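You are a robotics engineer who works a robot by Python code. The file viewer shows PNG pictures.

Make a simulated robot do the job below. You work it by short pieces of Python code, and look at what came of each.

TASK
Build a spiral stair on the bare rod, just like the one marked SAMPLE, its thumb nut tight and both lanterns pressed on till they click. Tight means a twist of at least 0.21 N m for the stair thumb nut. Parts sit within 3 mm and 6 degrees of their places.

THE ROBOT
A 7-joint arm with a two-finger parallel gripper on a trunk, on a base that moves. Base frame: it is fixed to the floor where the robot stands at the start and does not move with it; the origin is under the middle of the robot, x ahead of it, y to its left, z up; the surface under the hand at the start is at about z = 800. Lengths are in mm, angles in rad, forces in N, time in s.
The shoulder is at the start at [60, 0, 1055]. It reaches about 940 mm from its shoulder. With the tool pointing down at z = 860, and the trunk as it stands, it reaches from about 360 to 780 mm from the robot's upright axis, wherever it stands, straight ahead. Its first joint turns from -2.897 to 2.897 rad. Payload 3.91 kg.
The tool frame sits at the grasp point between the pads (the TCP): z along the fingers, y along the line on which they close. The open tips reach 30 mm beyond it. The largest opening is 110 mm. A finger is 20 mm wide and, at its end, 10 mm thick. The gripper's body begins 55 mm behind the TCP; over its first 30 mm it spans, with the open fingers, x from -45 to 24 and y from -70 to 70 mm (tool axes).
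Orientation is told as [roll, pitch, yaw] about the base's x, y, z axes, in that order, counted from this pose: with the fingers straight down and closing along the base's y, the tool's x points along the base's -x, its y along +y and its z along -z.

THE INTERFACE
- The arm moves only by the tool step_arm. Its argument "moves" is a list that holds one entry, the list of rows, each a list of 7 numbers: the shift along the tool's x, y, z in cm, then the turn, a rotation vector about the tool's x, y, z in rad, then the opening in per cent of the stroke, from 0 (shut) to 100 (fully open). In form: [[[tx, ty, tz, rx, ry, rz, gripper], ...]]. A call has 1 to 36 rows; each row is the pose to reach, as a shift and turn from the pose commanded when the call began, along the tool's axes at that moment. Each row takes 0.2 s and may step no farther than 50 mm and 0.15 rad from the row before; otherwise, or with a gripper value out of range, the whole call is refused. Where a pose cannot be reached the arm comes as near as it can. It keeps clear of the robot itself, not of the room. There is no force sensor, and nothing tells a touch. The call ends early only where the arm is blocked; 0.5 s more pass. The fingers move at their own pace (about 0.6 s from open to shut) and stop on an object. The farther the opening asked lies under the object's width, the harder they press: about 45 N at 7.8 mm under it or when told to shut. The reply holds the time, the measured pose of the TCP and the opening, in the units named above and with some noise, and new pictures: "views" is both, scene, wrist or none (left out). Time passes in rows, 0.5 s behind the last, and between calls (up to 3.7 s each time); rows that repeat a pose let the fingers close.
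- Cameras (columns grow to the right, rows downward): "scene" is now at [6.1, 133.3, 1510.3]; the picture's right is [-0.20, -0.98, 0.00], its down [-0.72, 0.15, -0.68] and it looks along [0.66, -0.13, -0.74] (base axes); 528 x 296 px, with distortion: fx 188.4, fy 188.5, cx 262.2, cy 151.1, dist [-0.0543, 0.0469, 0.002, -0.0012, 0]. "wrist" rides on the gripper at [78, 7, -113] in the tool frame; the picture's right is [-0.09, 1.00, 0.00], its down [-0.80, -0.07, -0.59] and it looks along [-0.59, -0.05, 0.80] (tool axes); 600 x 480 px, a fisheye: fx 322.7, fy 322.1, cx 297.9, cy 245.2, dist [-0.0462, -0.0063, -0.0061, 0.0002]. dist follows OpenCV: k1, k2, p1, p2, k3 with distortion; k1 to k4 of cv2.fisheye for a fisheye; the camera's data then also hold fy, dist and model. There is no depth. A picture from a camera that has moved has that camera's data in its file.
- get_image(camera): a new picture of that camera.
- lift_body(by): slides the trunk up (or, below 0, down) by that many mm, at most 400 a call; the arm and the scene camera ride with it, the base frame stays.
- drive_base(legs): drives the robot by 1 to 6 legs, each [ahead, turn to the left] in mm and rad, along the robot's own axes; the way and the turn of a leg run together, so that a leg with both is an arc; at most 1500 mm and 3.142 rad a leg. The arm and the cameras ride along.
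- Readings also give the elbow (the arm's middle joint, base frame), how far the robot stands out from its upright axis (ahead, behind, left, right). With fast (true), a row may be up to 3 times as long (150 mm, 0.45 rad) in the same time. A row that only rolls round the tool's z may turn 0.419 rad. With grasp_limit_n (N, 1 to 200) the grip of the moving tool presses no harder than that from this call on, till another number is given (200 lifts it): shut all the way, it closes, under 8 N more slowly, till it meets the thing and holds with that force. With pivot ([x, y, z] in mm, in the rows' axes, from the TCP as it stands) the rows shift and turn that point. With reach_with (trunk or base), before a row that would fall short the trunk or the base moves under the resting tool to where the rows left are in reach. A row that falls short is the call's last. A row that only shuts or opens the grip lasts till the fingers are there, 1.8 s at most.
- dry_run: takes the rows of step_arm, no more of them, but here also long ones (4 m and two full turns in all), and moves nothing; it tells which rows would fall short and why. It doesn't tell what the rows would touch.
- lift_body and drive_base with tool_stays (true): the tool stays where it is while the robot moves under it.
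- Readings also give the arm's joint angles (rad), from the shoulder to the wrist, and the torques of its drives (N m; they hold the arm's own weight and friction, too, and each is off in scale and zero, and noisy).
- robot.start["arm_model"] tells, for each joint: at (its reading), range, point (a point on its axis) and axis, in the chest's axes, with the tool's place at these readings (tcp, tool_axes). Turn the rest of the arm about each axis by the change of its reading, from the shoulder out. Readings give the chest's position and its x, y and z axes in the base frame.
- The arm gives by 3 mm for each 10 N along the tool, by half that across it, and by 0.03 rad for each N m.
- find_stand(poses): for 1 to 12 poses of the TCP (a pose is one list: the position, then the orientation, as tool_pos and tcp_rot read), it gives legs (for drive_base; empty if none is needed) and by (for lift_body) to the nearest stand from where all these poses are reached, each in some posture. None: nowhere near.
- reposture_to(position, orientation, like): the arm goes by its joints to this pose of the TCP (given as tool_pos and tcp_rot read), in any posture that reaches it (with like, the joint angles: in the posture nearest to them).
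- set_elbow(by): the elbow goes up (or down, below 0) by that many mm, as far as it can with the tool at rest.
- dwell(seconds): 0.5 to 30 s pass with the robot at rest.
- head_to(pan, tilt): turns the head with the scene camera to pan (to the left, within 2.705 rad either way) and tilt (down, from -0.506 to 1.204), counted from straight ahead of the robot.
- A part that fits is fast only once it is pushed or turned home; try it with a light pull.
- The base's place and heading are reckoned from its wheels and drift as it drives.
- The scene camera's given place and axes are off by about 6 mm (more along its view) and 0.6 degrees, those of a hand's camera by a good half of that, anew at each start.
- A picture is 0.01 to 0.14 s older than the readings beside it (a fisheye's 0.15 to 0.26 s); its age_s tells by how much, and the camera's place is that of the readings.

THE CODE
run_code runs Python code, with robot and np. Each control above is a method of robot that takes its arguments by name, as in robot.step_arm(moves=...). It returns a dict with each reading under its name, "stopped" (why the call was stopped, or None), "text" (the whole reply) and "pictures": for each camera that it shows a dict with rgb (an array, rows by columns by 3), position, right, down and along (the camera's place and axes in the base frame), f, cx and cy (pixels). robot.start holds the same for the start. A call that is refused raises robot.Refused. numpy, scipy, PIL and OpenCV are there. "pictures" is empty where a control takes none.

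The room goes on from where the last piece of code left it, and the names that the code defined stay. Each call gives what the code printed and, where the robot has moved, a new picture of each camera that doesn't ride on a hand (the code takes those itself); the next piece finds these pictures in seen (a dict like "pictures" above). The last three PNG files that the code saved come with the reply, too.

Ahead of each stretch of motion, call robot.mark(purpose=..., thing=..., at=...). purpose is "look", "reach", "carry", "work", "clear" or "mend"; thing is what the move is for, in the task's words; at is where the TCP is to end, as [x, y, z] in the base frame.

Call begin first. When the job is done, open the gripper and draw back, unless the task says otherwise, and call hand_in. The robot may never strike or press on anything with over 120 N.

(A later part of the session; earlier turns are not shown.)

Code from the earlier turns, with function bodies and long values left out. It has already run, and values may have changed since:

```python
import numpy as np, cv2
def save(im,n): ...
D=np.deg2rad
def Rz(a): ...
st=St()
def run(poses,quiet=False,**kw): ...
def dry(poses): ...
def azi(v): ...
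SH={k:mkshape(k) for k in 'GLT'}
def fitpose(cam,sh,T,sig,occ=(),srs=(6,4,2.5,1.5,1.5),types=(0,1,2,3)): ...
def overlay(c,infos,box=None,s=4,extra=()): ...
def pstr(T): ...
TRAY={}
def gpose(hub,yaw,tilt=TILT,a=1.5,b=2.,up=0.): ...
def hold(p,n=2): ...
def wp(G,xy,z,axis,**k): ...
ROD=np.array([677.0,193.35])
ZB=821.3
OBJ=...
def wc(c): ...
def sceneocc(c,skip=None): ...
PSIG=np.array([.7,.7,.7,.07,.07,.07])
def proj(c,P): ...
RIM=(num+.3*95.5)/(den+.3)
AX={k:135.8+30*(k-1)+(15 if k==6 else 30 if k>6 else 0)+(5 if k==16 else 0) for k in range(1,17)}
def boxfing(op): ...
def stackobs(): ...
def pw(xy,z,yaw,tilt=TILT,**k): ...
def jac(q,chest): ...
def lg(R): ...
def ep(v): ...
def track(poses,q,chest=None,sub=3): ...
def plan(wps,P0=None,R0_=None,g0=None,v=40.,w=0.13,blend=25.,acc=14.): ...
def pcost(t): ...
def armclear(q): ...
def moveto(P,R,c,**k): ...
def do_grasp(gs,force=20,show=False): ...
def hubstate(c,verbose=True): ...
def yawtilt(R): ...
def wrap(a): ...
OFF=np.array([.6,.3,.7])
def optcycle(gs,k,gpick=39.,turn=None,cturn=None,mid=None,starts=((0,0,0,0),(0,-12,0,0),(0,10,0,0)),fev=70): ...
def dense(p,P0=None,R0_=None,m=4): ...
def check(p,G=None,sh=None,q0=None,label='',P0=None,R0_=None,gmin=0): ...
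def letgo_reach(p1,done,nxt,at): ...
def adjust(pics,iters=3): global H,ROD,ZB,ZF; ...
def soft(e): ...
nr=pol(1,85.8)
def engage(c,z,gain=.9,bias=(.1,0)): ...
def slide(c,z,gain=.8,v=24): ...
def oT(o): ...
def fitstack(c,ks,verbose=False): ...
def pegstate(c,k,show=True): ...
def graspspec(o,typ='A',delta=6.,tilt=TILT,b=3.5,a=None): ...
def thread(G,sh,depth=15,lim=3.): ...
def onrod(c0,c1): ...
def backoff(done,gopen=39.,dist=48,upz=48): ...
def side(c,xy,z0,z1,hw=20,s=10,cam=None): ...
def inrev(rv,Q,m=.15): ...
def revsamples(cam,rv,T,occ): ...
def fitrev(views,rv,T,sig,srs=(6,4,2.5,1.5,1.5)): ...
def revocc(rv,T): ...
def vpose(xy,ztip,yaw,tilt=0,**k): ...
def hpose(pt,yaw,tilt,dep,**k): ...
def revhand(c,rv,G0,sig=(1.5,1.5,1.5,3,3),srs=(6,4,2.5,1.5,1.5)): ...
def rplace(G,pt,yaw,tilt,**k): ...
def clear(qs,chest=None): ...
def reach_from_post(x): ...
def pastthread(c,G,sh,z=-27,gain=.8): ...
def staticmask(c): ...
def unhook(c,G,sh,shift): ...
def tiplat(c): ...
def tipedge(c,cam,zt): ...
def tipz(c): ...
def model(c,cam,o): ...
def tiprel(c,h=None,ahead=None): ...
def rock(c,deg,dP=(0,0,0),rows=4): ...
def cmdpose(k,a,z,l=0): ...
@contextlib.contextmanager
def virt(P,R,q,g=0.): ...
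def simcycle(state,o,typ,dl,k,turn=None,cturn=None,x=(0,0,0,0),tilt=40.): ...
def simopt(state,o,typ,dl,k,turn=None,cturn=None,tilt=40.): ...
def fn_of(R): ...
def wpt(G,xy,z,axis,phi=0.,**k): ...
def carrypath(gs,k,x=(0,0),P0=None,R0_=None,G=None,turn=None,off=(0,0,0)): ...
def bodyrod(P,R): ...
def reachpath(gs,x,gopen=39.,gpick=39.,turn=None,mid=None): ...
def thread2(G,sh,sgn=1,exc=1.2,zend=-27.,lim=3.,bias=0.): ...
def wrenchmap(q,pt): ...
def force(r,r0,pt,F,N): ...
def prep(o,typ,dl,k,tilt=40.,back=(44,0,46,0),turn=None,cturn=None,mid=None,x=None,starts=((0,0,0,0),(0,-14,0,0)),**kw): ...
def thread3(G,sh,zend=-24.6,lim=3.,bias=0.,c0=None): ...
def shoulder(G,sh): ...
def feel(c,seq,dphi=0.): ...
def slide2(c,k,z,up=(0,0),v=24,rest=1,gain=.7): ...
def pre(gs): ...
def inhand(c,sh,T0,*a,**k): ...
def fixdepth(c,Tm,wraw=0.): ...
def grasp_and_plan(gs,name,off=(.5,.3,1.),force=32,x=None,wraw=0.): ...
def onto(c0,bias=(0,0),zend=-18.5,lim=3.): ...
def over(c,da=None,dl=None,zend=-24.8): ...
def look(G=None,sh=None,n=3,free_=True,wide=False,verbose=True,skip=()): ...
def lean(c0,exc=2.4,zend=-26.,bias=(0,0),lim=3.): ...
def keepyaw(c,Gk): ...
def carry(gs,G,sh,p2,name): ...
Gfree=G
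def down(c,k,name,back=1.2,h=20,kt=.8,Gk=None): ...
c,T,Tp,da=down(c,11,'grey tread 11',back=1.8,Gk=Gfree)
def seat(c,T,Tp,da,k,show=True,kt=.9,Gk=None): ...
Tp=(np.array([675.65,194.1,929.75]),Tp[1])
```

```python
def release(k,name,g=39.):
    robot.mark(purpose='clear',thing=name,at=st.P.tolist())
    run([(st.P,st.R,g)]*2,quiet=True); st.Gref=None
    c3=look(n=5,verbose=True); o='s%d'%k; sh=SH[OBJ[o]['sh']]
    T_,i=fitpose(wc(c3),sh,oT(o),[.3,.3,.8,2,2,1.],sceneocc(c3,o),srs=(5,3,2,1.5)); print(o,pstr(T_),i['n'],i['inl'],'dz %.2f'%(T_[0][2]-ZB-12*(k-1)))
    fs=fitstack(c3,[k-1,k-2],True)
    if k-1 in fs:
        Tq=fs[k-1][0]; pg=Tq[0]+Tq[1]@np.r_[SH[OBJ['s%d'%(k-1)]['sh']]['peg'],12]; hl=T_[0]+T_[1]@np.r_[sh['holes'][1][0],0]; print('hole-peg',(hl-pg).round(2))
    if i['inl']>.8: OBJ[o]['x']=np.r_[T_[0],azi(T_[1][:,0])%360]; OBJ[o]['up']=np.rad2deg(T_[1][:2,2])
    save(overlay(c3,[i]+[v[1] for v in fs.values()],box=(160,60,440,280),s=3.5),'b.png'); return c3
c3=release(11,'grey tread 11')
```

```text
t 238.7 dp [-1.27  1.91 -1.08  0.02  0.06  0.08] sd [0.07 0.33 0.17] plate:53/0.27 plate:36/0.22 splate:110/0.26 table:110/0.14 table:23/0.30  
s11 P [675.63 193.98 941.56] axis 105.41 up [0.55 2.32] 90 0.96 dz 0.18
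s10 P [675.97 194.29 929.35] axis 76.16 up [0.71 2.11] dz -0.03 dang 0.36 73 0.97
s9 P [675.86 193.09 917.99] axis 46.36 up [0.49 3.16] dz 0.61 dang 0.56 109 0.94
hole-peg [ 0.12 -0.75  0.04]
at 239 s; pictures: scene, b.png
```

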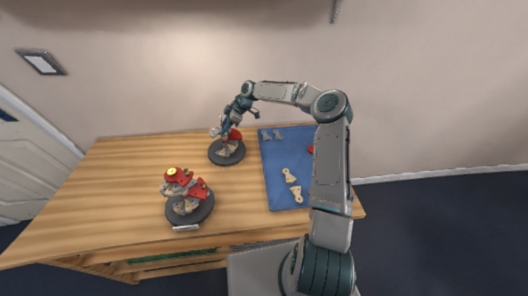

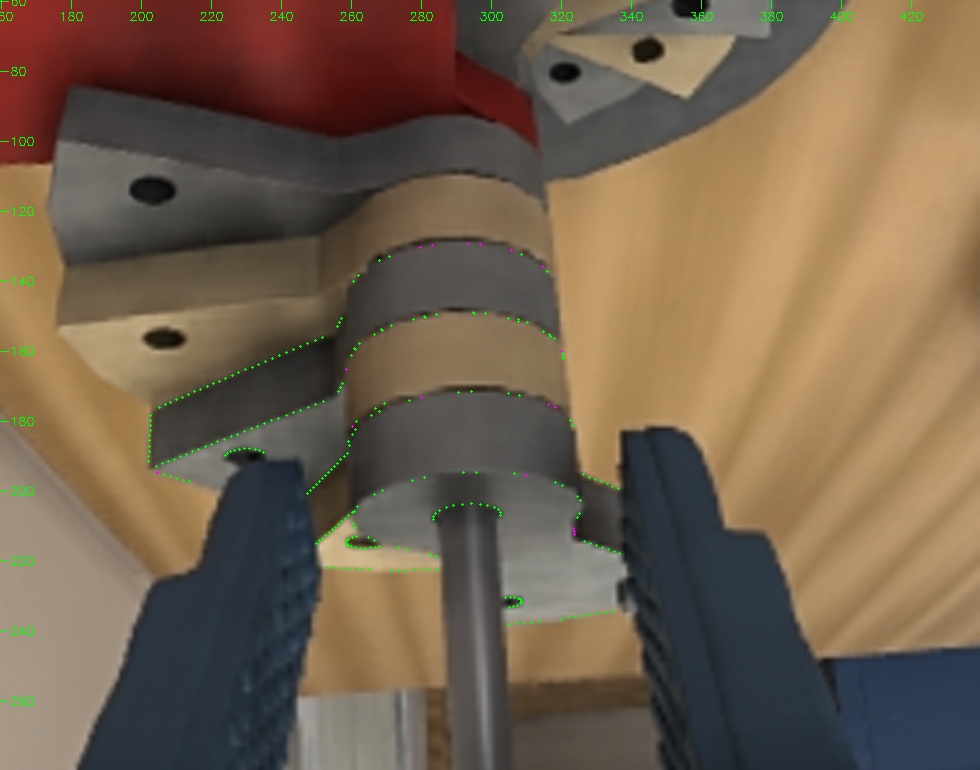

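```python
gs,p1=prep('t5','B',-15,12,tilt=35.,x=(0,-4,0,0),back=(44,0,44,0))
robot.mark(purpose='reach',thing='beige tread 12',at=gs['P'].tolist()); run(p1[1:])
c=pre(gs)
```

```text
reach 20 rows; end q [ 0.82  1.26  1.13  1.61 -0.85  1.63 -2.5 ] max step 0.11 ik err 0.2 limit margin 0.35 (j6) {'wrist-rod': (53, 0)}
     fing-rod 15 15 16 19 32 42 54 70 89 . . . . . . . . . . .
     fing-stack 2 3 6 22 43 49 51 60 60 66 79 97 . . . . . . . .
     fing-tray . . . . . . . . . . . 91 79 67 55 44 35 23 8 2
     body-rod 13 14 24 45 68 79 85 96 . . . . . . . . . . . .
every row is in reach
carry 16 rows; end q [ 0.2   1.13  1.15  0.73 -0.42  1.67 -1.6 ] max step 0.12 ik err 0.2 limit margin 0.31 (j6) {'arm-wall': (58, 15)}
     fing-rod . . . . . . . . . 78 54 31 22 21 17 13
     fing-tray -11 -4 16 42 68 92 . . . . . . . . . .
     held-rod . . . . . . . . . 90 62 34 18 17 14 12
     held-tray -10 -8 13 39 64 89 . . . . . . . . . .
down 6 rows; end q [ 0.26  1.23  1.14  0.87 -0.43  1.52 -1.64] max step 0.05 ik err 0.1 limit margin 0.35 (j6) {'arm-wall': (50, 5), 'wrist-rod': (54, 5)}
     fing-rod 11 11 11 11 11 11
     fing-stack 81 67 44 22 8 3
     body-rod 86 73 53 34 22 18
t 242.9 pos [499.  -69.7 854.1] err [ 0.9 -1.7 -1. ] rot err [ 0.13 -0.12  0.17] open 42.6 stopped None
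   q [0.812, 1.25, 1.122, 1.604, -0.846, 1.616, -2.508] tau [-0.41, -14.39, 10.96, -2.63, 0.27, 0.66, -0.03] chest [-0.4, 0.8, 1055.1]
t 242.9 dp [-1.98 -0.75  0.67 -0.   -0.07  0.02] sd [0.43 0.13 0.26] t2:117/0.18 t5:143/0.28 BAD ['T', 'splate']
P [488.57 -67.4  804.69] axis 190.56 up [0.04 0.01] 0.19 0.98 true-cmd [-2.02 -1.    0.33] [176.   34.9] [175.9  35. ]
at 243 s; pictures: scene, g.png
```

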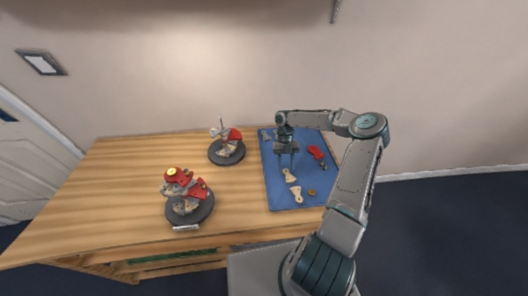

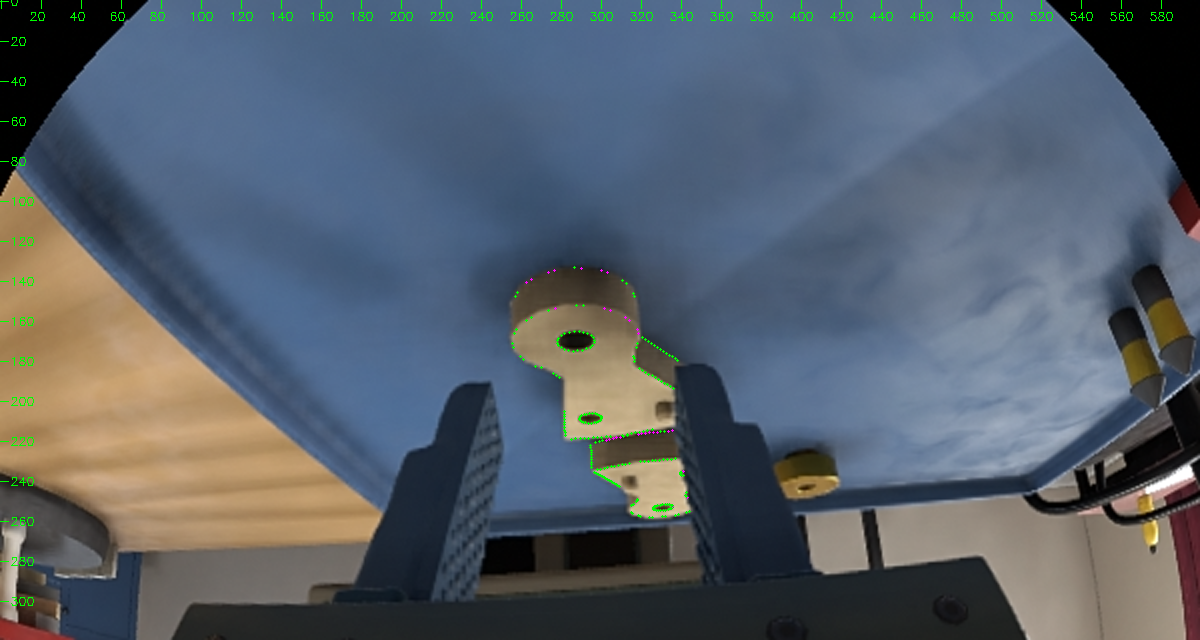

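```python
PSIG[:3]=1.4
gs['b']=3.8
G,sh,p2=grasp_and_plan(gs,'beige tread 12',off=(-1.,2.,1.),wraw=.6)
c,G=carry(gs,G,sh,p2,'beige tread 12'); Gfree=G
```

```text
t 242.9 dp [-3.35 -0.54 -0.05 -0.04 -0.01  0.03] sd [0.27 0.11 0.18] t2:113/0.18 t5:139/0.21 T:15/0.04 splate:37/0.36  
t5 seen P [487.74 -67.31 804.35] axis 190.56 up [0.03 0.01] map [487.63 -67.25 804.28 190.86] 0.17 0.99 true-cmd [-3.39 -0.79 -0.39]
opening 30.4
in hand [10.22  0.15 33.71] moved [ 0.48  0.03  0.63  0.01 -0.05  1.46] fit 0.13 0.99
depth by floor 0.76, by map 1.51 -> 0.45
b [-2.23  0.52  3.37] [10.05  0.12 34.07]
carry 15 rows; end q [ 0.2   1.12  1.13  0.74 -0.4   1.66 -1.59] max step 0.13 ik err 0.3 limit margin 0.32 (j6) {'arm-wall': (57, 13)}
     fing-rod . . . . . . . . 89 61 37 24 22 18 14
     fing-tray -11 -2 20 49 75 . . . . . . . . . .
     held-rod . . . . . . . . . 71 41 19 17 13 10
     held-tray -11 -6 17 45 72 98 . . . . . . . . .
every row is in reach
t 248.6 pos [ 682.3  183.4 1074. ] err [ 0.8 -0.6 -0.5] rot err [0.03 0.17 0.02] open 30.4 stopped None
   q [0.19, 1.121, 1.112, 0.728, -0.386, 1.66, -1.597] tau [0.09, -17.47, 7.9, -3.84, 0.46, 0.02, -0.12] chest [-0.5, 0.9, 1054.2]
in hand [10.1   0.14 34.14] moved [-0.18  0.09  0.03 -0.01 -0.05  0.  ] fit 0.18 0.98
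t 248.6 dp [-1.31  3.09 -0.8  -0.05  0.13  0.16] sd [0.22 0.35 0.34] plate:49/0.12 plate:72/0.17 splate:101/0.21 table:167/0.19 table:34/0.14  
hub: ahead 0.82 (sd 0.39) left -0.39 (sd 0.07) z 1039.02 (tip +2.3) axis 136.02 up [-1.35  2.83] true-cmd [-0.87  2.94 -1.14]
tau [0.09, -17.47, 7.9, -3.84, 0.46, 0.02, -0.12] raw shift 0.23516359592147504
at 249 s; pictures: scene, h.png, a.png
```

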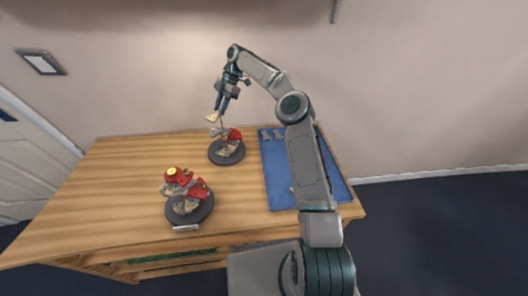

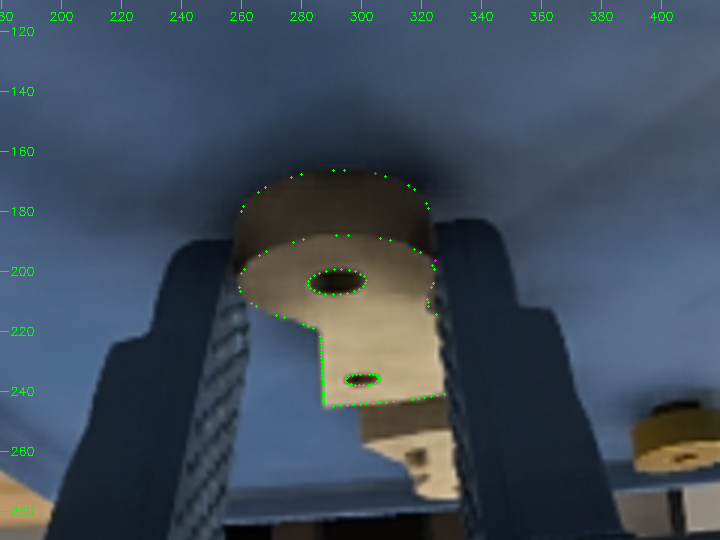

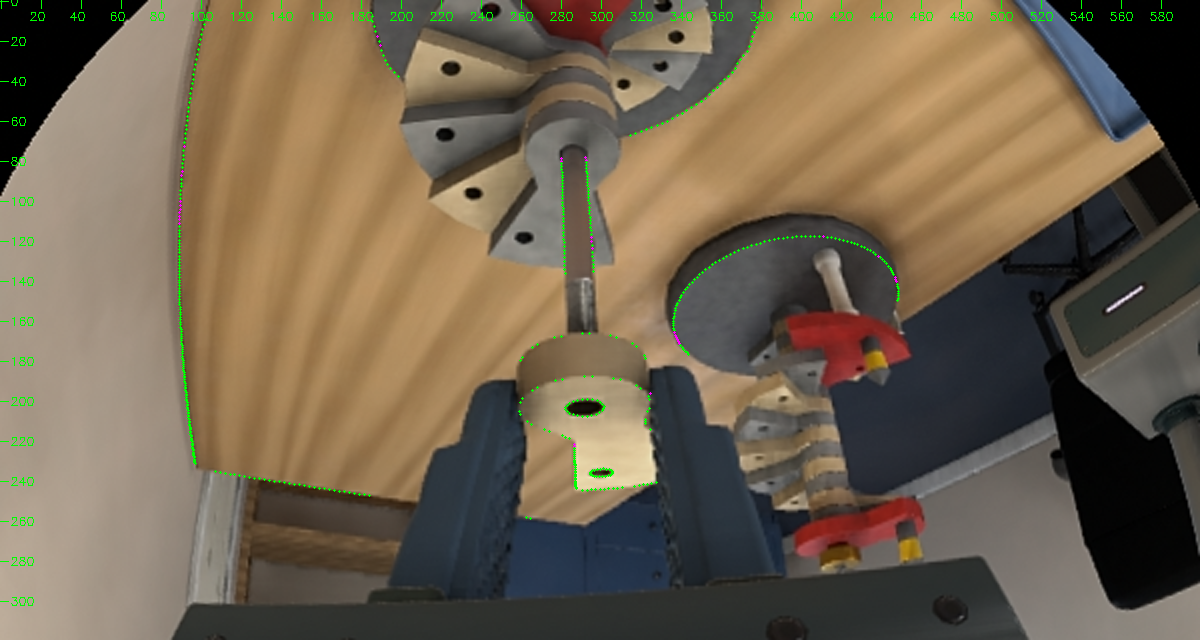

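```python
c,G,ok=lean(c,exc=2.2,bias=(.1,.1))
if ok:
    c,T,Tp,da=down(c,12,'beige tread 12',back=1.5,Gk=Gfree); G=c['held'][0]
```

```text
hub: ahead 1.18 (sd 0.37) left 0.78 (sd 0.06) z 1014.11 (tip -22.6) axis 135.86 up [-1.52  2.7 ] true-cmd [-1.26  1.92  2.27]
rod above the underside 21.91 lat (np.float64(0.9178751783715758), np.float64(3.9202532317399608))
force (array([-1.8, -2.6,  4.7]), array([-0.13,  0.22,  0.04, -0.34, -0.01,  0.31, -0.  ])) fit 0.99 [10.13  0.1  34.18]
NOT PAST
at 251 s; pictures: scene, t.png
```

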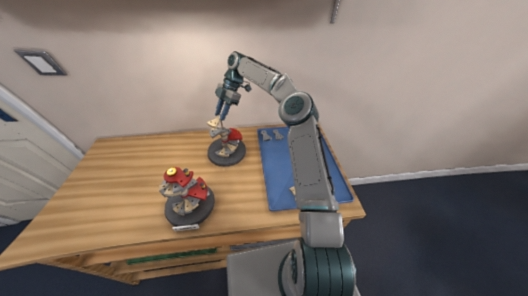

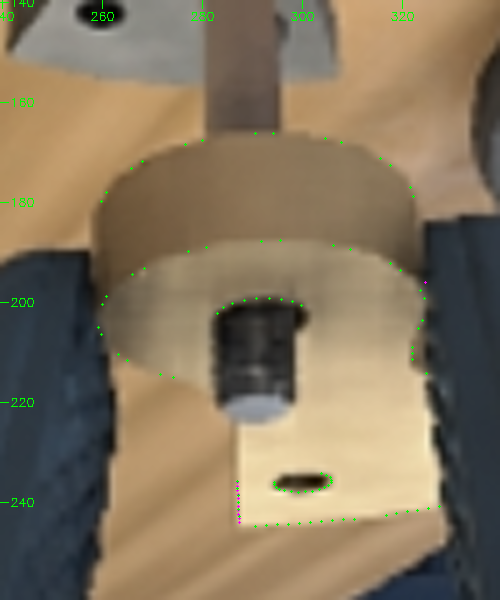

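```python
robot.mark(purpose='work',thing='beige tread 12',at=(st.P+[0,0,-1]).tolist())
c,G,ok=feel(c,[(0,-.9,4.5,0),(.3,-1.8,6,0),(.6,-1.8,3.8,0),(.6,-1.8,1.5,0),(.2,-1.7,-1,0)])
if ok:
    c,T,Tp,da=down(c,12,'beige tread 12',back=1.5,Gk=Gfree); G=c['held'][0]
```

```text
hub: ahead 1.06 (sd 0.38) left -0.71 (sd 0.06) z 1013.29 (tip -23.4) axis 135.94 up [-1.59  2.75] true-cmd [-1.21  1.63  2.47]
rod above the underside 22.66 lat (np.float64(-0.6347273981904858), np.float64(3.8406688384982353))
force (array([-1.5,  1.1,  5.8]), array([-0.21,  0.09, -0.13, -0.36,  0.01,  0.27,  0.08])) fit 0.99 [10.13  0.08 34.18]
NOT PAST
at 252 s; pictures: scene, t.png
```

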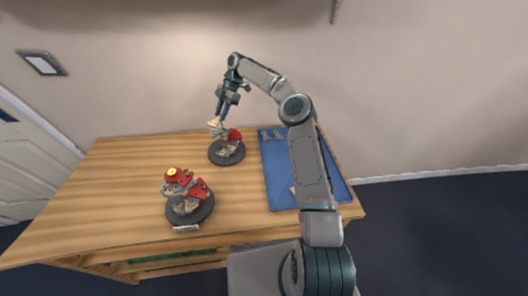

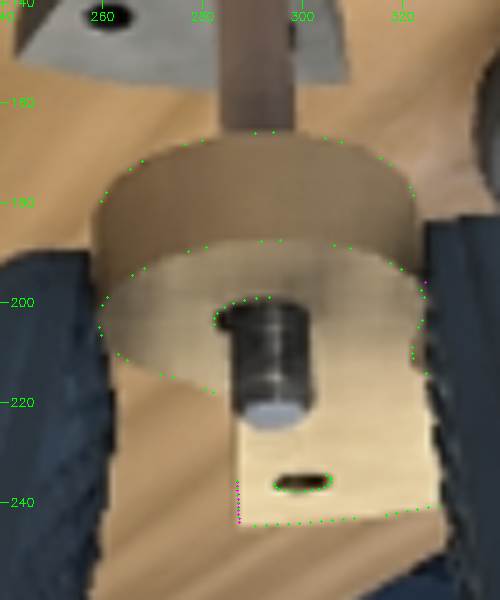

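```python
c,G,ok=feel(c,[(0,.5,5,0),(.2,.85,6.2,0),(.3,.85,4,0),(.3,.85,1.8,0),(0,.85,-.4,0)])
if ok:
    c,T,Tp,da=down(c,12,'beige tread 12',back=1.7,Gk=Gfree); G=c['held'][0]
```

```text
hub: ahead 1.37 (sd 0.39) left 0.03 (sd 0.07) z 1011.61 (tip -25.1) axis 135.88 up [-1.74  2.74] true-cmd [-1.37  1.94  1.2 ]
rod above the underside 24.27 lat (np.float64(0.07170536252473719), np.float64(3.8702907617376927))
force (array([-2.8, -0.5,  0.1]), array([ 0.11,  0.34,  0.59, -0.01, -0.28,  0.07,  0.07])) fit 0.99 [10.13  0.05 34.18]
passed
slide 6 rows; end q [ 0.24  1.21  1.13  0.83 -0.43  1.56 -1.6 ] max step 0.03 ik err 0.0 limit margin 0.39 (j6) {'arm-wall': (48, 2)}
     fing-rod 11 10 10 10 10 10
     fing-stack 55 50 38 27 23 23
in hand [10.12  0.05 34.16] moved [-0.72  0.26  0.46  0.02  0.03 -1.26] fit 0.13 1.0
t 254.5 dp [-2.14  3.08  0.53  0.01  0.04  0.14] sd [0.18 0.31 0.22] plate:65/0.19 plate:32/0.24 splate:77/0.22 table:174/0.15 table:33/0.17  
tau [1.55, -16.64, 7.0, -4.13, -0.02, -0.19, -0.12]
hub: ahead 0.81 (sd 0.34) left -0.03 (sd 0.06) z 974.85 (tip -61.9) axis 136.07 up [0.3  1.71] true-cmd [-2.38  3.84  1.63]
s11 P [675.82 194.14 941.64] axis 105.55 up [-0.35  2.07] dz 0.26 dang -0.25 106 0.91
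s10 P [675.95 194.11 929.55] axis 75.90 up [-0.24  2.55] dz 0.17 dang 0.10 128 0.94
s9 P [676.07 193.35 918.19] axis 46.05 up [0.15 3.01] dz 0.81 dang 0.25 136 0.96
peg-hole: turn -0.80 deg, radial -0.26, gap 21.2 nominal turn -0.27 peg base z -1.32
at 255 s; pictures: scene, t.png, a.png
```

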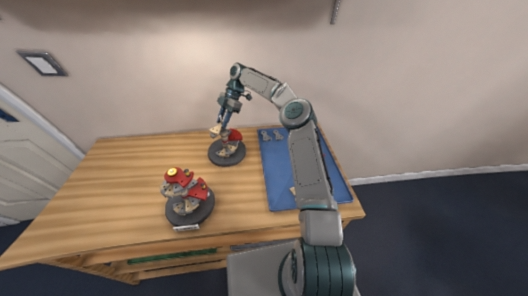

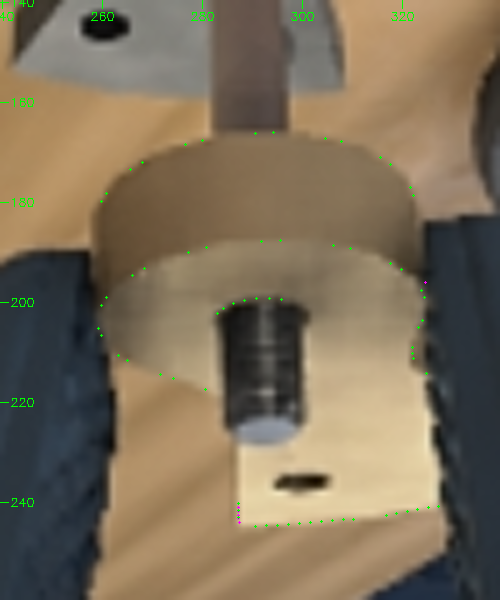

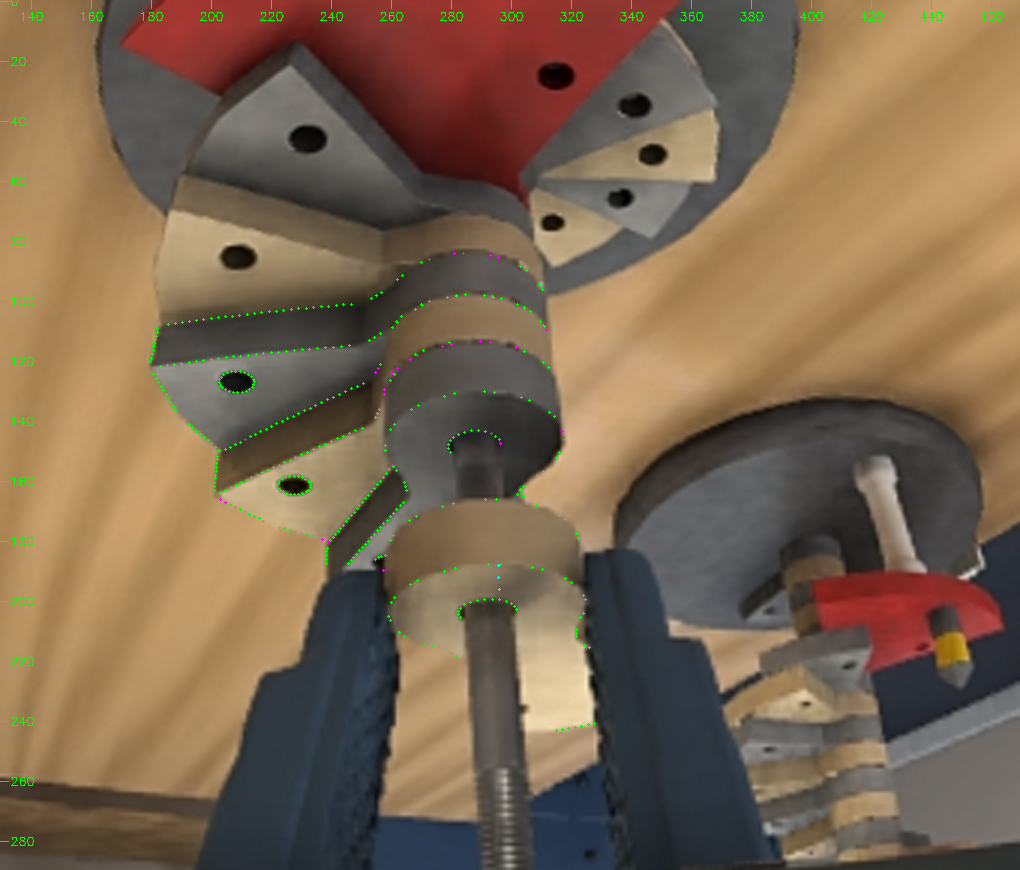

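```python
def seat(c,T,Tp,da,k,show=True,kt=.9,Gk=None,fwd=0.,dz=0.):
    G,sh=c['held']; axp=azi(Tp[1][:,0])+AX[k]-AX[k-1]; ax=axp+np.clip(wrap(AX[k]-axp)*.4,-.3,.3); up=Tp[1][:2,2]*kt
    Rt=ep(np.r_[-up[1],up[0],0])@Rz(D(ax)); b=(G[1].T@(np.array([10,0,30.])-G[0]))[2]; gap=max(.1,.4-b)
    top=Tp[0]+Tp[1]@[0,0,12]; Pt=np.r_[ROD+.5*(top[:2]+up*6-ROD)-up*6,top[2]+gap+dz]
    R=Rt@G[1].T; w=moveto(Pt-R@G[0]+fwd*fn_of(R)[0],R,c); h=T[0][2]-Pt[2]
    run(hold(plan([dict(P=w['P']+[0,0,min(9,h*.7)],R=w['R'],v=14,b=2),dict(P=w['P'],v=4.5)],acc=8),1),quiet=True)
    c2=look(G,sh,4,free_=False,verbose=False)
    if Gk is not None: keepyaw(c2,Gk)
    T2,f,n=hubstate(c2,False); i=c2['hi']; mv=np.r_[G[1].T@(c2['held'][0][0]-G[0]),np.rad2deg(lg(G[1].T@c2['held'][0][1]))]
    sv=dict(OBJ['s%d'%(k-1)]); fs=fitstack(c2,[k-1],True); OBJ['s%d'%(k-1)]=sv; Tq=fs[k-1][0] if k-1 in fs and fs[k-1][1]['n']>60 and fs[k-1][1]['inl']>.8 else Tp
    pg=Tq[0]+Tq[1]@np.r_[SH[OBJ['s%d'%(k-1)]['sh']]['peg'],12]; hl=T2[0]+T2[1]@np.r_[sh['holes'][1][0],0]
    print('seated (b %.1f)'%b,pstr(T2),'gap at hub %.2f, hole-peg'%(T2[0][2]-Tq[0][2]-12),(hl-pg).round(2),'moved in hand',mv.round(2),i['inl'],'tau',st.last['joint torques'])
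    if show: save(overlay(c2,[i]+[v[1] for v in fs.values()],box=(160,60,440,280),s=3),'a.png')
    OBJ['s%d'%k]=dict(sh=sh['kind'],x=np.r_[T2[0][:2],top[2]+.1,azi(T2[1][:,0])%360],tray=False,t0=st.last['t']+.1,t1=1e9,lev=k-1,up=np.rad2deg(Tp[1][:2,2]))
    c2['good']=(hl-pg)[2]<gap+2.5 and np.linalg.norm((hl-pg)[:2])<1.8 and abs(mv[4])<2.2 and abs(mv[3])<2; print('good' if c2['good'] else 'CHECK')
    return c2
st.Gref=(st.Gref[0]-1.1*st.Gref[1],st.Gref[1]); c=look(G,sh,4,verbose=False); G=keepyaw(c,Gfree); T,Tp,da=pegstate(c,12,show=False)
c2=seat(c,T,Tp,da,12,kt=1.,Gk=Gfree,fwd=.9,dz=.2)
if c2['good']: c3=release(12,'beige tread 12')
```

```text
hub: ahead -0.28 (sd 0.34) left 0.00 (sd 0.07) z 975.51 (tip -61.2) axis 136.07 up [0.27 1.68] true-cmd [-2.37  3.84  1.63]
s11 P [675.83 194.16 941.64] axis 105.56 up [-0.45  2.08] dz 0.26 dang -0.24 107 0.9
s10 P [676.   194.01 929.64] axis 75.93 up [-0.27  2.6 ] dz 0.26 dang 0.13 127 0.94
s9 P [676.06 193.5  918.08] axis 46.05 up [0.18 3.  ] dz 0.70 dang 0.25 134 0.96
peg-hole: turn -0.87 deg, radial 0.85, gap 21.9 nominal turn -0.27 peg base z -1.38
s11 P [676.36 193.81 941.18] axis 105.77 up [-0.15  1.86] dz -0.20 dang -0.03 42 0.93
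seated (b 2.8) P [675.91 193.73 953.47] axis 135.54 up [-0.15  1.8 ] gap at hub -0.17, hole-peg [ 0.18 -0.85  0.15] moved in hand [ 0.03  0.09  0.09 -0.01 -0.46 -0.  ] 1.0 tau [0.3, -15.41, 7.11, -3.82, -0.03, 0.09, -0.12]
good
t 256.6 dp [-1.79  2.06 -0.89 -0.02  0.05  0.16] sd [0.15 0.28 0.19] plate:71/0.17 plate:34/0.19 splate:64/0.30 table:175/0.15 table:25/0.15  
s12 P [675.73 193.94 953.92] axis 135.09 up [-0.41  2.76] 90 0.96 dz 0.54
s11 P [676.08 194.08 941.18] axis 105.75 up [-1.76  1.85] dz -0.20 dang -0.05 70 0.94
s10 P [675.98 193.82 929.7 ] axis 75.84 up [-1.16  3.23] dz 0.31 dang 0.04 85 0.96
hole-peg [ 0.49 -0.26  0.67]
at 257 s; pictures: scene, a.png, b.png
```

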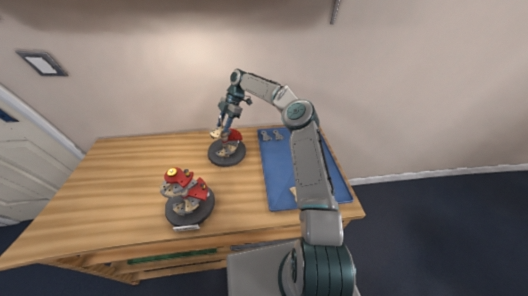

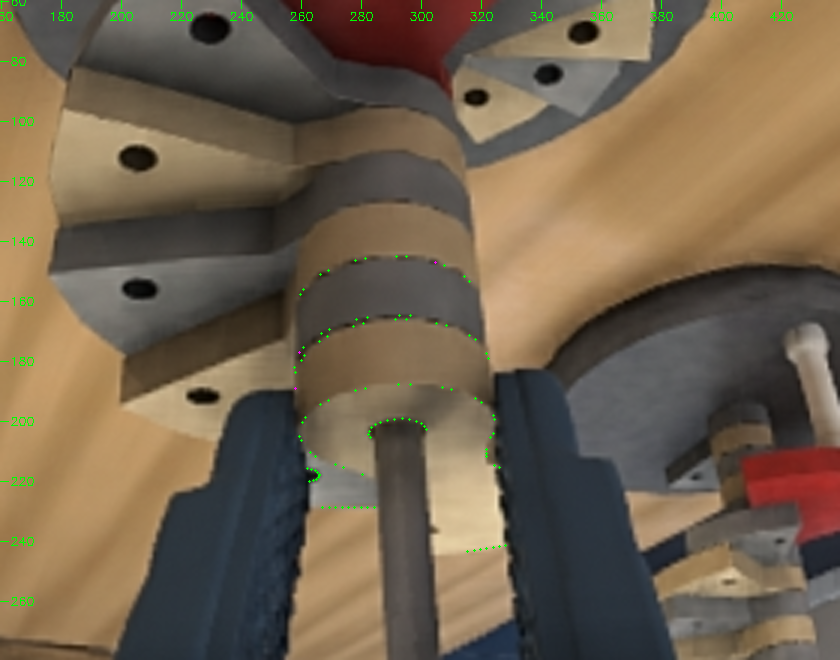

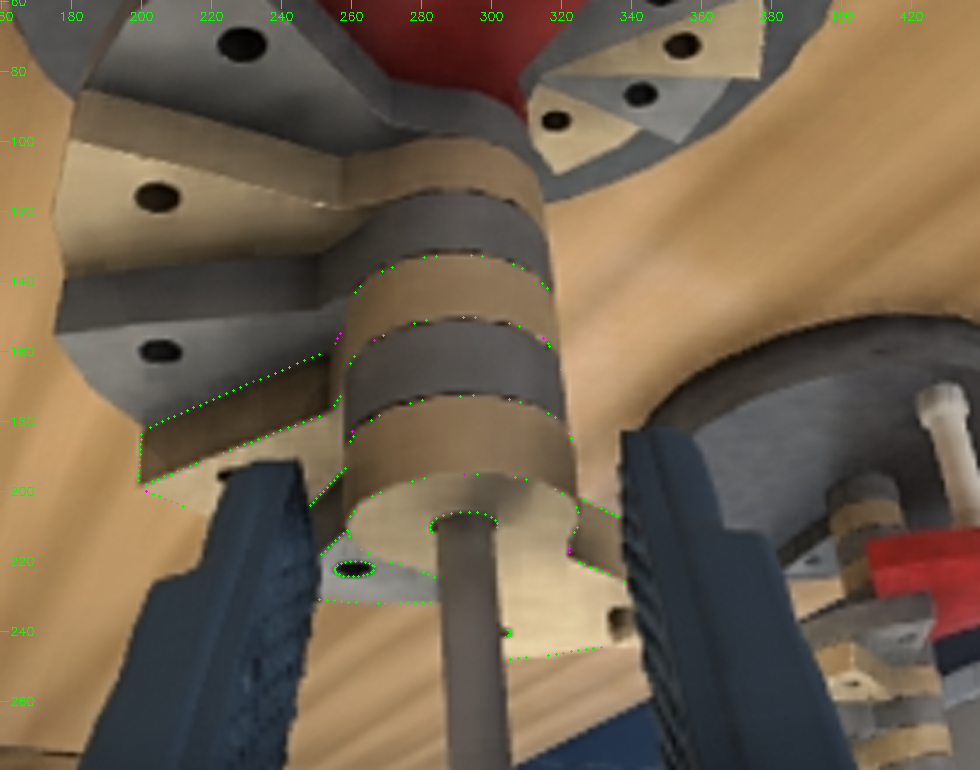

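```python
def prep(o,typ,dl,k,tilt=40.,back=(44,0,46,0),turn=None,cturn=None,mid=None,x=None,starts=((0,0,0,0),(0,-14,0,0)),a=None,b=3.5,**kw):
    gs_=graspspec(o,typ,dl,tilt,b,a); gs_['back']=back; gs_.update(kw); gs_['k']=k; gs_['cturn']=cturn
    x=optcycle(gs_,k,turn=turn,cturn=cturn,mid=mid,starts=starts,fev=60) if x is None else np.array(x,float); gs_['x']=x
    p1=reachpath(gs_,x[:2],turn=turn,mid=mid); q1=check(p1,label='reach'); dry(p1)
    p2=carrypath(gs_,k,x[2:],gs_['P'],gs_['R'],turn=cturn,off=OFF); q2=check(p2,gs_['G'],gs_['sh'],q0=q1,label='carry',P0=gs_['P'],R0_=gs_['R'])
    p3=plan([wp(gs_['G'],ROD,ZB+12*(k-1),AX[k])],P0=p2[-1][0],R0_=p2[-1][1],g0=0.); q3=check(p3,gs_['G'],None,q0=q2,label='down',P0=p2[-1][0],R0_=p2[-1][1]); gs_['end']=(p3[-1][0],p3[-1][1],q3)
    return gs_,p1
gs,p1=prep('t14','A',6,13,tilt=22.,a=3.5,b=3.2,x=(0,0,0,0),back=(40,-5,42,-8))
with virt(*gs['end']):
    g14,_=prep('t2','A',-15,14,tilt=22.,a=3.5,b=3.2,x=(0,0,0,0),back=(36,0,40,0),turn=172,cturn=-163.5)
with virt(*g14['end']):
    g15,_=prep('t13','A',-18,15,tilt=22.,a=3.5,b=3.2,x=(0,0,0,0),back=(36,0,40,0))
```

```text
reach 20 rows; end q [ 0.44  1.06  0.49  1.24 -0.41  0.6  -0.24] max step 0.12 ik err 0.2 limit margin 0.51 (j6) {'arm-wall': (52, 3), 'wrist-rod': (53, 0), 'hand-wall': (53, 14)}
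     fing-rod 16 17 17 20 32 48 66 83 . . . . . . . . . . . .
     fing-stack 3 4 7 23 41 47 57 63 62 62 66 76 90 . . . . . . .
     fing-tray . . . . . . . . . . . 89 77 66 55 44 35 24 8 1
     body-rod 17 19 29 50 71 79 88 . . . . . . . . . . . . .
every row is in reach
carry 15 rows; end q [-0.17  0.6   0.3   1.33 -0.41  0.98  0.72] max step 0.11 ik err 0.2 limit margin 0.99 (j2) {'hand-wall': (53, 0)}
     fing-rod . . . . . . . . 79 58 34 22 21 18 14
     fing-tray -11 -4 19 47 74 . . . . . . . . . .
     held-rod . . . . . . . . 75 50 38 19 18 14 12
     held-tray -11 -7 15 44 71 98 . . . . . . . . .
down 5 rows; end q [-0.21  0.64  0.23  1.49 -0.5   0.74  0.84] max step 0.09 ik err 0.2 limit margin 1.05 (j6) {'wrist-rod': (53, 4)}
     fing-rod 11 11 11 11 11
     fing-stack 66 48 21 4 2
     body-rod 86 69 44 27 22
reach 31 rows; end q [ 1.21  0.98  1.14  2.28 -0.92  1.1  -2.23] max step 0.19 ik err 0.3 limit margin 0.28 (j4) {'wrist-rod': (53, 0)}
     fing-rod 17 17 17 18 26 34 47 63 80 97 . . . . . . . . . . . . . . . . . . . . .
     fing-stack 2 0 5 21 31 28 29 33 45 63 83 . . . . . . . . . . . . . . . . . . . .
     fing-tray . . . . . . . . . . . . . . . . . . 96 89 82 75 68 61 54 47 40 34 23 8 1
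     body-rod 22 23 33 52 69 71 74 81 91 . . . . . . . . . . . . . . . . . . . . . .
would fall short: row 5, 6, 7, 8, 9, 10, 11, 12, 13, 14, 15, 16, 17, 18, 19, 20, 21, 22, 23, 24, 25, 26, 27, 28, 29, 30, 31 (row 5: the arm is stretched; short by 4.0 mm and 0.017 rad; no clear posture reaches the last pose from here; it does with the base 450.0 mm ahead and 0.0 to the left; with reach_with the robot looks for a place from which the rows are in reach)
carry 28 rows; end q [-0.03  0.62  0.5   1.35 -0.49  0.97  0.62] max step 0.18 ik err 0.3 limit margin 0.28 (j4) {}
     fing-rod . . . . . . . . . . . . . . . . . . . . 91 74 55 36 26 22 18 14
     fing-tray -11 -4 16 35 46 56 67 77 87 97 . . . . . . . . . . . . . . . . . .
     held-rod . . . . . . . . . . . . . . . . . . . . 90 74 55 31 18 17 14 12
     held-tray -11 -7 13 32 43 53 63 74 84 94 . . . . . . . . . . . . . . . . . .
down 5 rows; end q [-0.06  0.64  0.43  1.5  -0.58  0.75  0.72] max step 0.08 ik err 0.1 limit margin 1.06 (j6) {}
     fing-rod 12 11 11 11 11
     fing-stack 67 52 29 14 9
reach 15 rows; end q [ 0.21  1.01  0.34  1.28 -0.6   0.57  0.51] max step 0.07 ik err 0.2 limit margin 0.98 (j4) {}
     fing-rod 17 17 17 17 1 1 26 55 81 . . . . . .
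     fing-stack 9 10 17 32 32 23 24 48 42 47 67 87 98 98 98
     fing-tray . . . . . . . . . 79 55 37 23 8 1
     body-rod 33 34 44 62 61 38 22 24 49 73 96 . . . .
would fall short: row 6, 7, 8, 9, 10, 11, 12, 13, 14, 15 (row 6: the arm is stretched; short by 30.0 mm and 0.017 rad; no clear posture reaches the last pose from here; it does with the base 200.0 mm ahead and 0.0 to the left; with reach_with the robot looks for a place from which the rows are in reach)
carry 14 rows; end q [ 0.16  0.67  0.73  1.36 -0.49  0.95  0.12] max step 0.07 ik err 0.2 limit margin 1.02 (j6) {}
     fing-rod . . . . . . 93 72 53 31 22 21 18 14
     fing-tray -11 -4 19 49 80 . . . . . . . . .
     held-rod . . . . . . . 87 63 37 19 17 14 12
     held-tray -11 -7 15 46 77 . . . . . . . . .
down 4 rows; end q [ 0.17  0.69  0.69  1.5  -0.54  0.75  0.17] max step 0.08 ik err 0.1 limit margin 1.07 (j4) {}
     fing-rod 12 11 11 11
     fing-stack 66 46 27 21
at 257 s; pictures: scene
```

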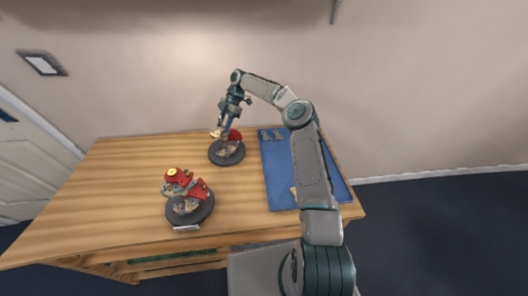

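```python
robot.mark(purpose='reach',thing='grey tread 13',at=gs['P'].tolist()); run(p1[1:])
c=pre(gs)
```

```text
t 260.9 pos [761.8 -90.  856.2] err [ 0.1 -0.3  0.2] rot err [-0.14 -0.1   0.1 ] open 42.2 stopped None
   q [0.445, 1.049, 0.497, 1.241, -0.421, 0.599, -0.236] tau [-0.44, -17.14, 5.36, -5.73, -0.02, -0.54, -0.06] chest [-0.2, -0.0, 1054.6]
t 260.9 dp [ 0.56 -1.   -1.2  -0.04  0.01 -0.04] sd [0.12 0.08 0.16] t13:182/0.16 t14:207/0.21 plate:49/0.21 BAD ['table']
P [767.07 -88.14 804.12] axis 190.63 up [-0.05 -0.  ] 0.19 1.0 true-cmd [ 0.79 -1.11 -1.08] [16.7 22. ] [16.7 22. ]
at 261 s; pictures: scene, g.png
```

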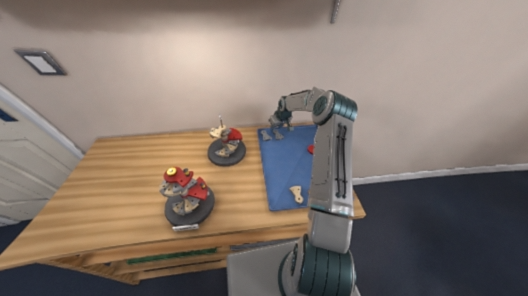

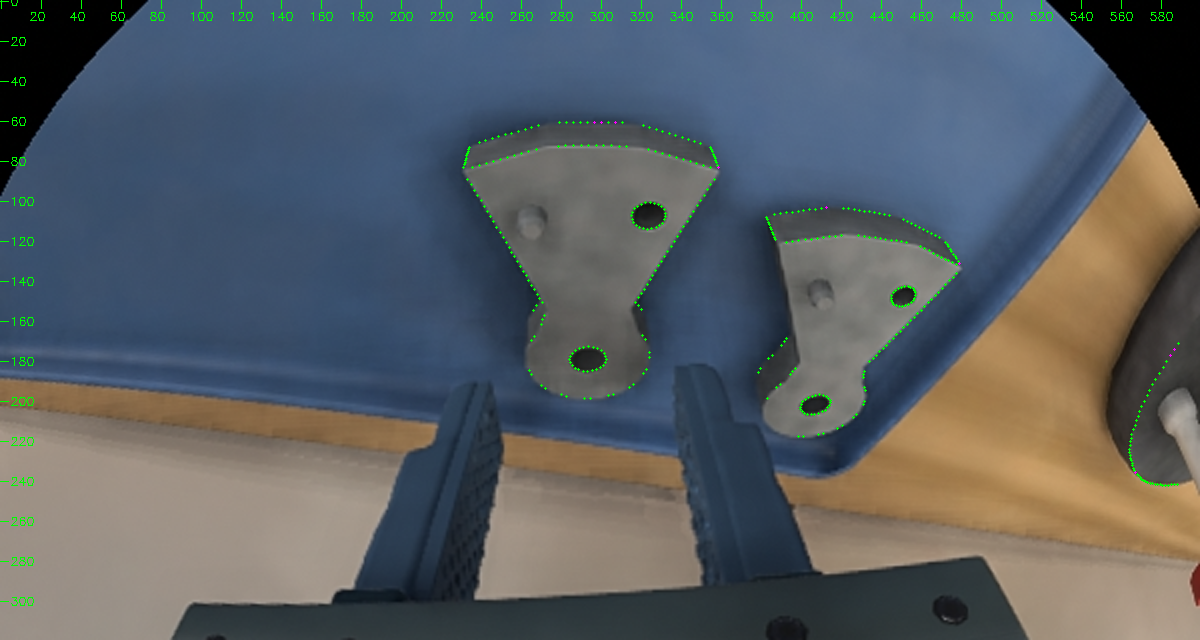

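```python
cam=wc(c); fr=np.array([nr[1],-nr[0]]); hub=oT('t14')[0]; hub13=oT('t13')[0]
ex=[]
for d,z in ((24,804.3),(28,804.3),(32,804.3),(28,818),(32,822),(36,822)):
    ex+= [proj(cam,np.r_[hub[:2]+fr*d+nr*s,z]) for s in ((-70,-66,-62) if z<810 else (-50,-46,-42))]
save(overlay(c,[],box=(120,160,280,230),s=7,extra=ex),'a.png')
for e in ex[1::3]: print(np.round(e,1))
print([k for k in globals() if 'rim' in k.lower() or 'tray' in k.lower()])
im=c['rgb'].astype(float)
# profile across the far rim, on the floor plane and on the rim's top plane
for z in (804.3,820.):
    ds=np.arange(14,52,1.); pr=[]
    for d in ds:
        uv=proj(cam,np.array([np.r_[hub[:2]+fr*d+nr*s,z] for s in np.linspace(-110,-60,20)])); pr.append(np.mean([im[int(round(v)),int(round(u))].mean() for u,v in uv]))
    print(z,' '.join('%d:%d'%(d,p) for d,p in zip(ds,pr)))
```

```text
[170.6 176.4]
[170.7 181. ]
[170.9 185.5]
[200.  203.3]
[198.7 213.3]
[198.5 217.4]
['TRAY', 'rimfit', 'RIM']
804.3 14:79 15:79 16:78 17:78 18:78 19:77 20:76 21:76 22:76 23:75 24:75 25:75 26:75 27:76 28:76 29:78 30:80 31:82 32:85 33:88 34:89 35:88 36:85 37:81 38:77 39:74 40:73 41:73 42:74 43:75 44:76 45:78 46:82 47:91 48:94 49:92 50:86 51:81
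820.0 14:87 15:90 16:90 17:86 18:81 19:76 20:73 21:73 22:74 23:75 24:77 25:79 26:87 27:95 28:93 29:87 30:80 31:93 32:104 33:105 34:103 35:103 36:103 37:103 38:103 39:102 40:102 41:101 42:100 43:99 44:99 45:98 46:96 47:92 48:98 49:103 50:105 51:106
at 261 s; pictures: a.png
```

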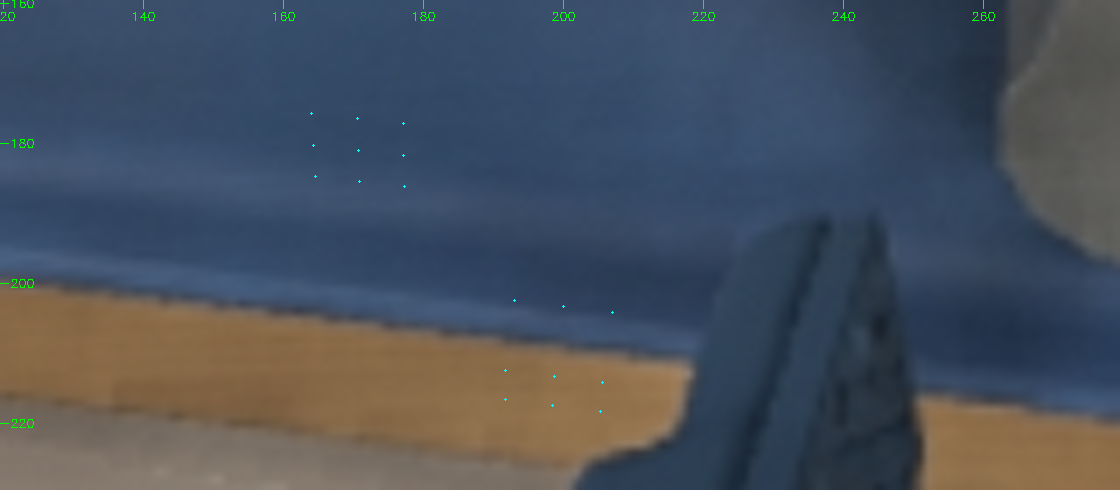

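```python
print(TRAY); print(RIM)
def rimreach(P,R,op,hub,d,zmax=824):
    Q=boxfing(op)@R.T+P; Q=Q[Q[:,2]<zmax]; v=(Q[:,:2]-hub[:2])@d; j=np.argmax(v); return round(v[j],1),round(Q[j,2],1)
for yaw in (16.7,10,2,-7):
    for op in (43,37):
        P,R=gpose(hub,yaw,22.,3.5,3.2); print(yaw,op,'far',rimreach(P,R,op,hub,fr),'left',rimreach(P,R,op,hub,nr))
print('hub offsets',(hub13-hub)[:2]@fr,(hub13-hub)[:2]@nr)
```

```text
{'t1': (array([401.50673386,   6.71548495, 805.        ]), array([[-0.98202633,  0.18874399,  0.        ],
       [-0.18874399, -0.98202633,  0.        ],
       [ 0.        ,  0.        ,  1.        ]])), 't2': (array([340.08659364, -82.85178792, 805.        ]), array([[ 0.99989739,  0.01432528,  0.        ],
       [-0.01432528,  0.99989739, -0.        ],
       [-0.        ,  0.        ,  1.        ]])), 't3': (array([ 387.70771926, -261.52119242,  805.        ]), array([[-0.64213518, -0.76659142,  0.        ],
       [ 0.76659142, -0.64213518,  0.        ],
       [ 0.        ,  0.        ,  1.        ]])), 't4': (array([494.14361812,   0.27830655, 805.        ]), array([[-0.97951863,  0.20135355,  0.        ],
       [-0.20135355, -0.97951863,  0.        ],
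       [ 0.        ,  0.        ,  1.        ]])), 't5': (array([489.05863033, -67.74893698, 805.        ]), array([[-0.97904042,  0.20366606,  0.        ],
       [-0.20366606, -0.97904042,  0.        ],
       [ 0.        ,  0.        ,  1.        ]])), 't6': (array([ 484.02180302, -136.12736564,  805.        ]), array([[-0.98088636,  0.19458145,  0.        ],
       [-0.19458145, -0.98088636,  0.        ],
       [ 0.        ,  0.        ,  1.        ]])), 't7': (array([587.02435082,  -6.78072943, 805.        ]), array([[-0.98327146,  0.18214619,  0.        ],
       [-0.18214619, -0.98327146,  0.        ],
       [ 0.        ,  0.        ,  1.        ]])), 't8': (array([582.13968047, -74.80871769, 805.        ]), array([[-0.98257079,  0.1858888 ,  0.        ],
       [-0.1858888 , -0.98257079,  0.        ],
       [ 0.        ,  0.        ,  1.        ]])), 't9': (array([ 577.22920576, -143.07360579,  805.        ]), array([[-0.98281904,  0.18457176,  0.        ],
       [-0.18457176, -0.98281904,  0.        ],
       [ 0.        ,  0.        ,  1.        ]])), 't10': (array([680.07779375, -13.40184003, 805.        ]), array([[-0.98246672,  0.18643803,  0.        ],
       [-0.18643803, -0.98246672,  0.        ],
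       [ 0.        ,  0.        ,  1.        ]])), 't11': (array([675.09745256, -81.61627781, 805.        ]), array([[-0.98391678,  0.17862745,  0.        ],
       [-0.17862745, -0.98391678,  0.        ],
       [ 0.        ,  0.        ,  1.        ]])), 't12': (array([ 642.2022843 , -189.57334945,  805.        ]), array([[-0.15146348, -0.98846285,  0.        ],
       [ 0.98846285, -0.15146348,  0.        ],
       [ 0.        ,  0.        ,  1.        ]])), 't13': (array([772.88751433, -19.64300039, 805.        ]), array([[-0.9797597 ,  0.20017723,  0.        ],
       [-0.20017723, -0.9797597 ,  0.        ],
       [ 0.        ,  0.        ,  1.        ]])), 't14': (array([767.6478108 , -87.72985308, 805.        ]), array([[-0.97874776,  0.20506787,  0.        ],
       [-0.20506787, -0.97874776,  0.        ],
       [ 0.        ,  0.        ,  1.        ]]))}
[95.40854064 95.30621195 95.36216345 95.42404824 95.43533825 95.54362824 95.46843743 95.36952215 95.36412188 95.49063903 95.75320444 95.78045441 95.57826408 95.33510047 95.09139011 95.0145312
 95.22118359 95.59563033 96.0011235  96.1040188  96.21665828 96.05469524 95.60874695 95.34206479 95.37713528 95.52583488 95.5003844  95.40697386 95.34521957 95.30370758 95.3575537  95.28708843
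 95.42940108 95.50676477 95.90786631 96.29233182 95.98553295 96.12194724 96.00910146 95.65286819 95.47093789 95.40673329 95.59151335 95.33076422 95.34565257 95.48982252 95.45148259 95.41857694
 95.44378913 95.3547261  95.41712747 95.68292015 96.12224667 96.34810029 96.16145269 95.95801454 95.70482406 95.51199497 95.3812417  95.31140534 95.3519207  95.46367774 95.60285076 95.7315337
 95.6278383  95.58230962 95.57321302 95.88538933 95.98773895 95.80804704 95.60780554 95.51495705 95.4067086  95.444826   95.43852469 95.52053735 95.44313376 95.28479558 95.17388333 95.2405684
 95.45553259 95.54624844 95.70487089 95.90943431 95.49150049 95.28108636 95.21264949 95.19900465 95.32353401 95.47203061 95.65614013 95.64630402 95.18006286 95.29122145 95.41110187 96.25103332
 96.09070758 95.8174032  95.51730947 95.71671196 95.86547053 95.62747908 95.73362512 95.81993494 95.51986681 95.25597876 95.09508425 95.02362085 95.1515656  95.22118088 95.28997021 95.36625272
 95.43313751 95.54519559 95.5861124  95.88956724 95.8942792  95.54098367 95.49911975 95.31546997 95.26797656 95.65656115 95.93762302 95.99153889 95.55146465 95.18652604 95.04040982 95.08357389
 95.2321815  95.36926348 95.59418072 95.68197364 95.66645542 95.58359328 95.42553606 95.40908339 95.44615751 95.44969717 95.5054614  95.49637688 95.36371855 95.42612101 95.44259596 95.60431035
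 95.41167964 95.34682554 95.5304263  95.73675502 95.75692704 95.607277   95.47851545 95.4793106  95.86587412 95.80695182 95.57709216 95.46862266 95.5924191  95.79564149 95.98544885 95.91296679
 95.81548197 95.79227122 95.82851063 95.82209273 95.55896378 95.45758256 95.22470394 95.21725975 95.28844388 95.36370863 95.17494572 95.39618019 95.35491199 95.16869343 95.47104585 95.79600961
 95.69614881 95.77989893 95.89247969 95.59509995]
16.7 43 far (np.float64(25.6), np.float64(815.0)) left (np.float64(35.7), np.float64(815.0))
16.7 37 far (np.float64(24.6), np.float64(815.0)) left (np.float64(32.9), np.float64(815.0))
10 43 far (np.float64(22.6), np.float64(815.0)) left (np.float64(35.2), np.float64(815.0))
10 37 far (np.float64(21.8), np.float64(815.0)) left (np.float64(32.3), np.float64(815.0))
2 43 far (np.float64(18.5), np.float64(815.0)) left (np.float64(33.9), np.float64(815.0))
2 37 far (np.float64(18.1), np.float64(815.0)) left (np.float64(31.0), np.float64(815.0))
-7 43 far (np.float64(16.6), np.float64(815.0)) left (np.float64(32.9), np.float64(823.4))
-7 37 far (np.float64(16.5), np.float64(815.0)) left (np.float64(29.9), np.float64(823.4))
hub offsets 0.10559918066510326 68.52270863422794
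at 261 s; pictures: none, as the robot has not moved
```

```python
gs['b']=3.6
G,sh,p2=grasp_and_plan(gs,'grey tread 13',off=(.8,.3,.3),wraw=.7)
c,G=carry(gs,G,sh,p2,'grey tread 13'); Gfree=G
```

```text
t 260.9 dp [ 0.56 -1.   -1.21 -0.04  0.01 -0.04] sd [0.12 0.08 0.16] t13:182/0.16 t14:207/0.21 plate:49/0.21 BAD ['table']
t14 seen P [767.08 -88.14 804.12] axis 190.63 up [-0.05 -0.  ] map [766.91 -88.17 804.26 190.68] 0.19 1.0 true-cmd [ 0.8  -1.11 -1.08]
opening 30.5
in hand [ 7.76  0.13 34.02] moved [-0.07 -0.14  0.71  0.4   0.17  0.31] fit 0.19 0.98
depth by floor -0.15, by map -0.62 -> -0.12
b [3.47 0.48 2.83] [ 7.8   0.11 33.93]
carry 15 rows; end q [-0.16  0.6   0.31  1.33 -0.4   0.98  0.73] max step 0.11 ik err 0.2 limit margin 1.00 (j2) {'hand-wall': (54, 1)}
     fing-rod . . . . . . . . 79 59 34 22 21 18 14
     fing-tray -11 -3 19 47 74 . . . . . . . . . .
     held-rod . . . . . . . . 75 51 39 19 18 14 12
     held-tray -11 -6 16 44 71 98 . . . . . . . . .
every row is in reach
t 266.2 pos [ 669.8  192.7 1075.1] err [-1.8 -1.2 -0.5] rot err [ 0.   -0.11  0.15] open 30.5 stopped None
   q [-0.162, 0.595, 0.305, 1.339, -0.4, 0.976, 0.724] tau [0.08, -14.52, 2.37, -6.67, -0.06, -0.3, -0.13] chest [-0.2, 0.1, 1055.0]
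in hand [ 7.74  0.12 33.78] moved [-0.14 -0.01  0.03  0.09  0.22  0.01] fit 0.16 0.97
t 266.2 dp [-0.17  1.15 -0.6  -0.02  0.01  0.04] sd [0.58 0.6  0.71] t13:196/0.13 T:141/0.17 table:238/0.36 BAD ['plate']
hub: ahead -1.82 (sd 0.60) left 0.07 (sd 0.54) z 1040.39 (tip +3.7) axis 165.91 up [ 2.97 -0.31] true-cmd [-1.06  0.64 -0.7 ]
tau [0.08, -14.52, 2.37, -6.67, -0.06, -0.3, -0.13] raw shift -0.18450680377377285
at 266 s; pictures: scene, h.png, a.png
```

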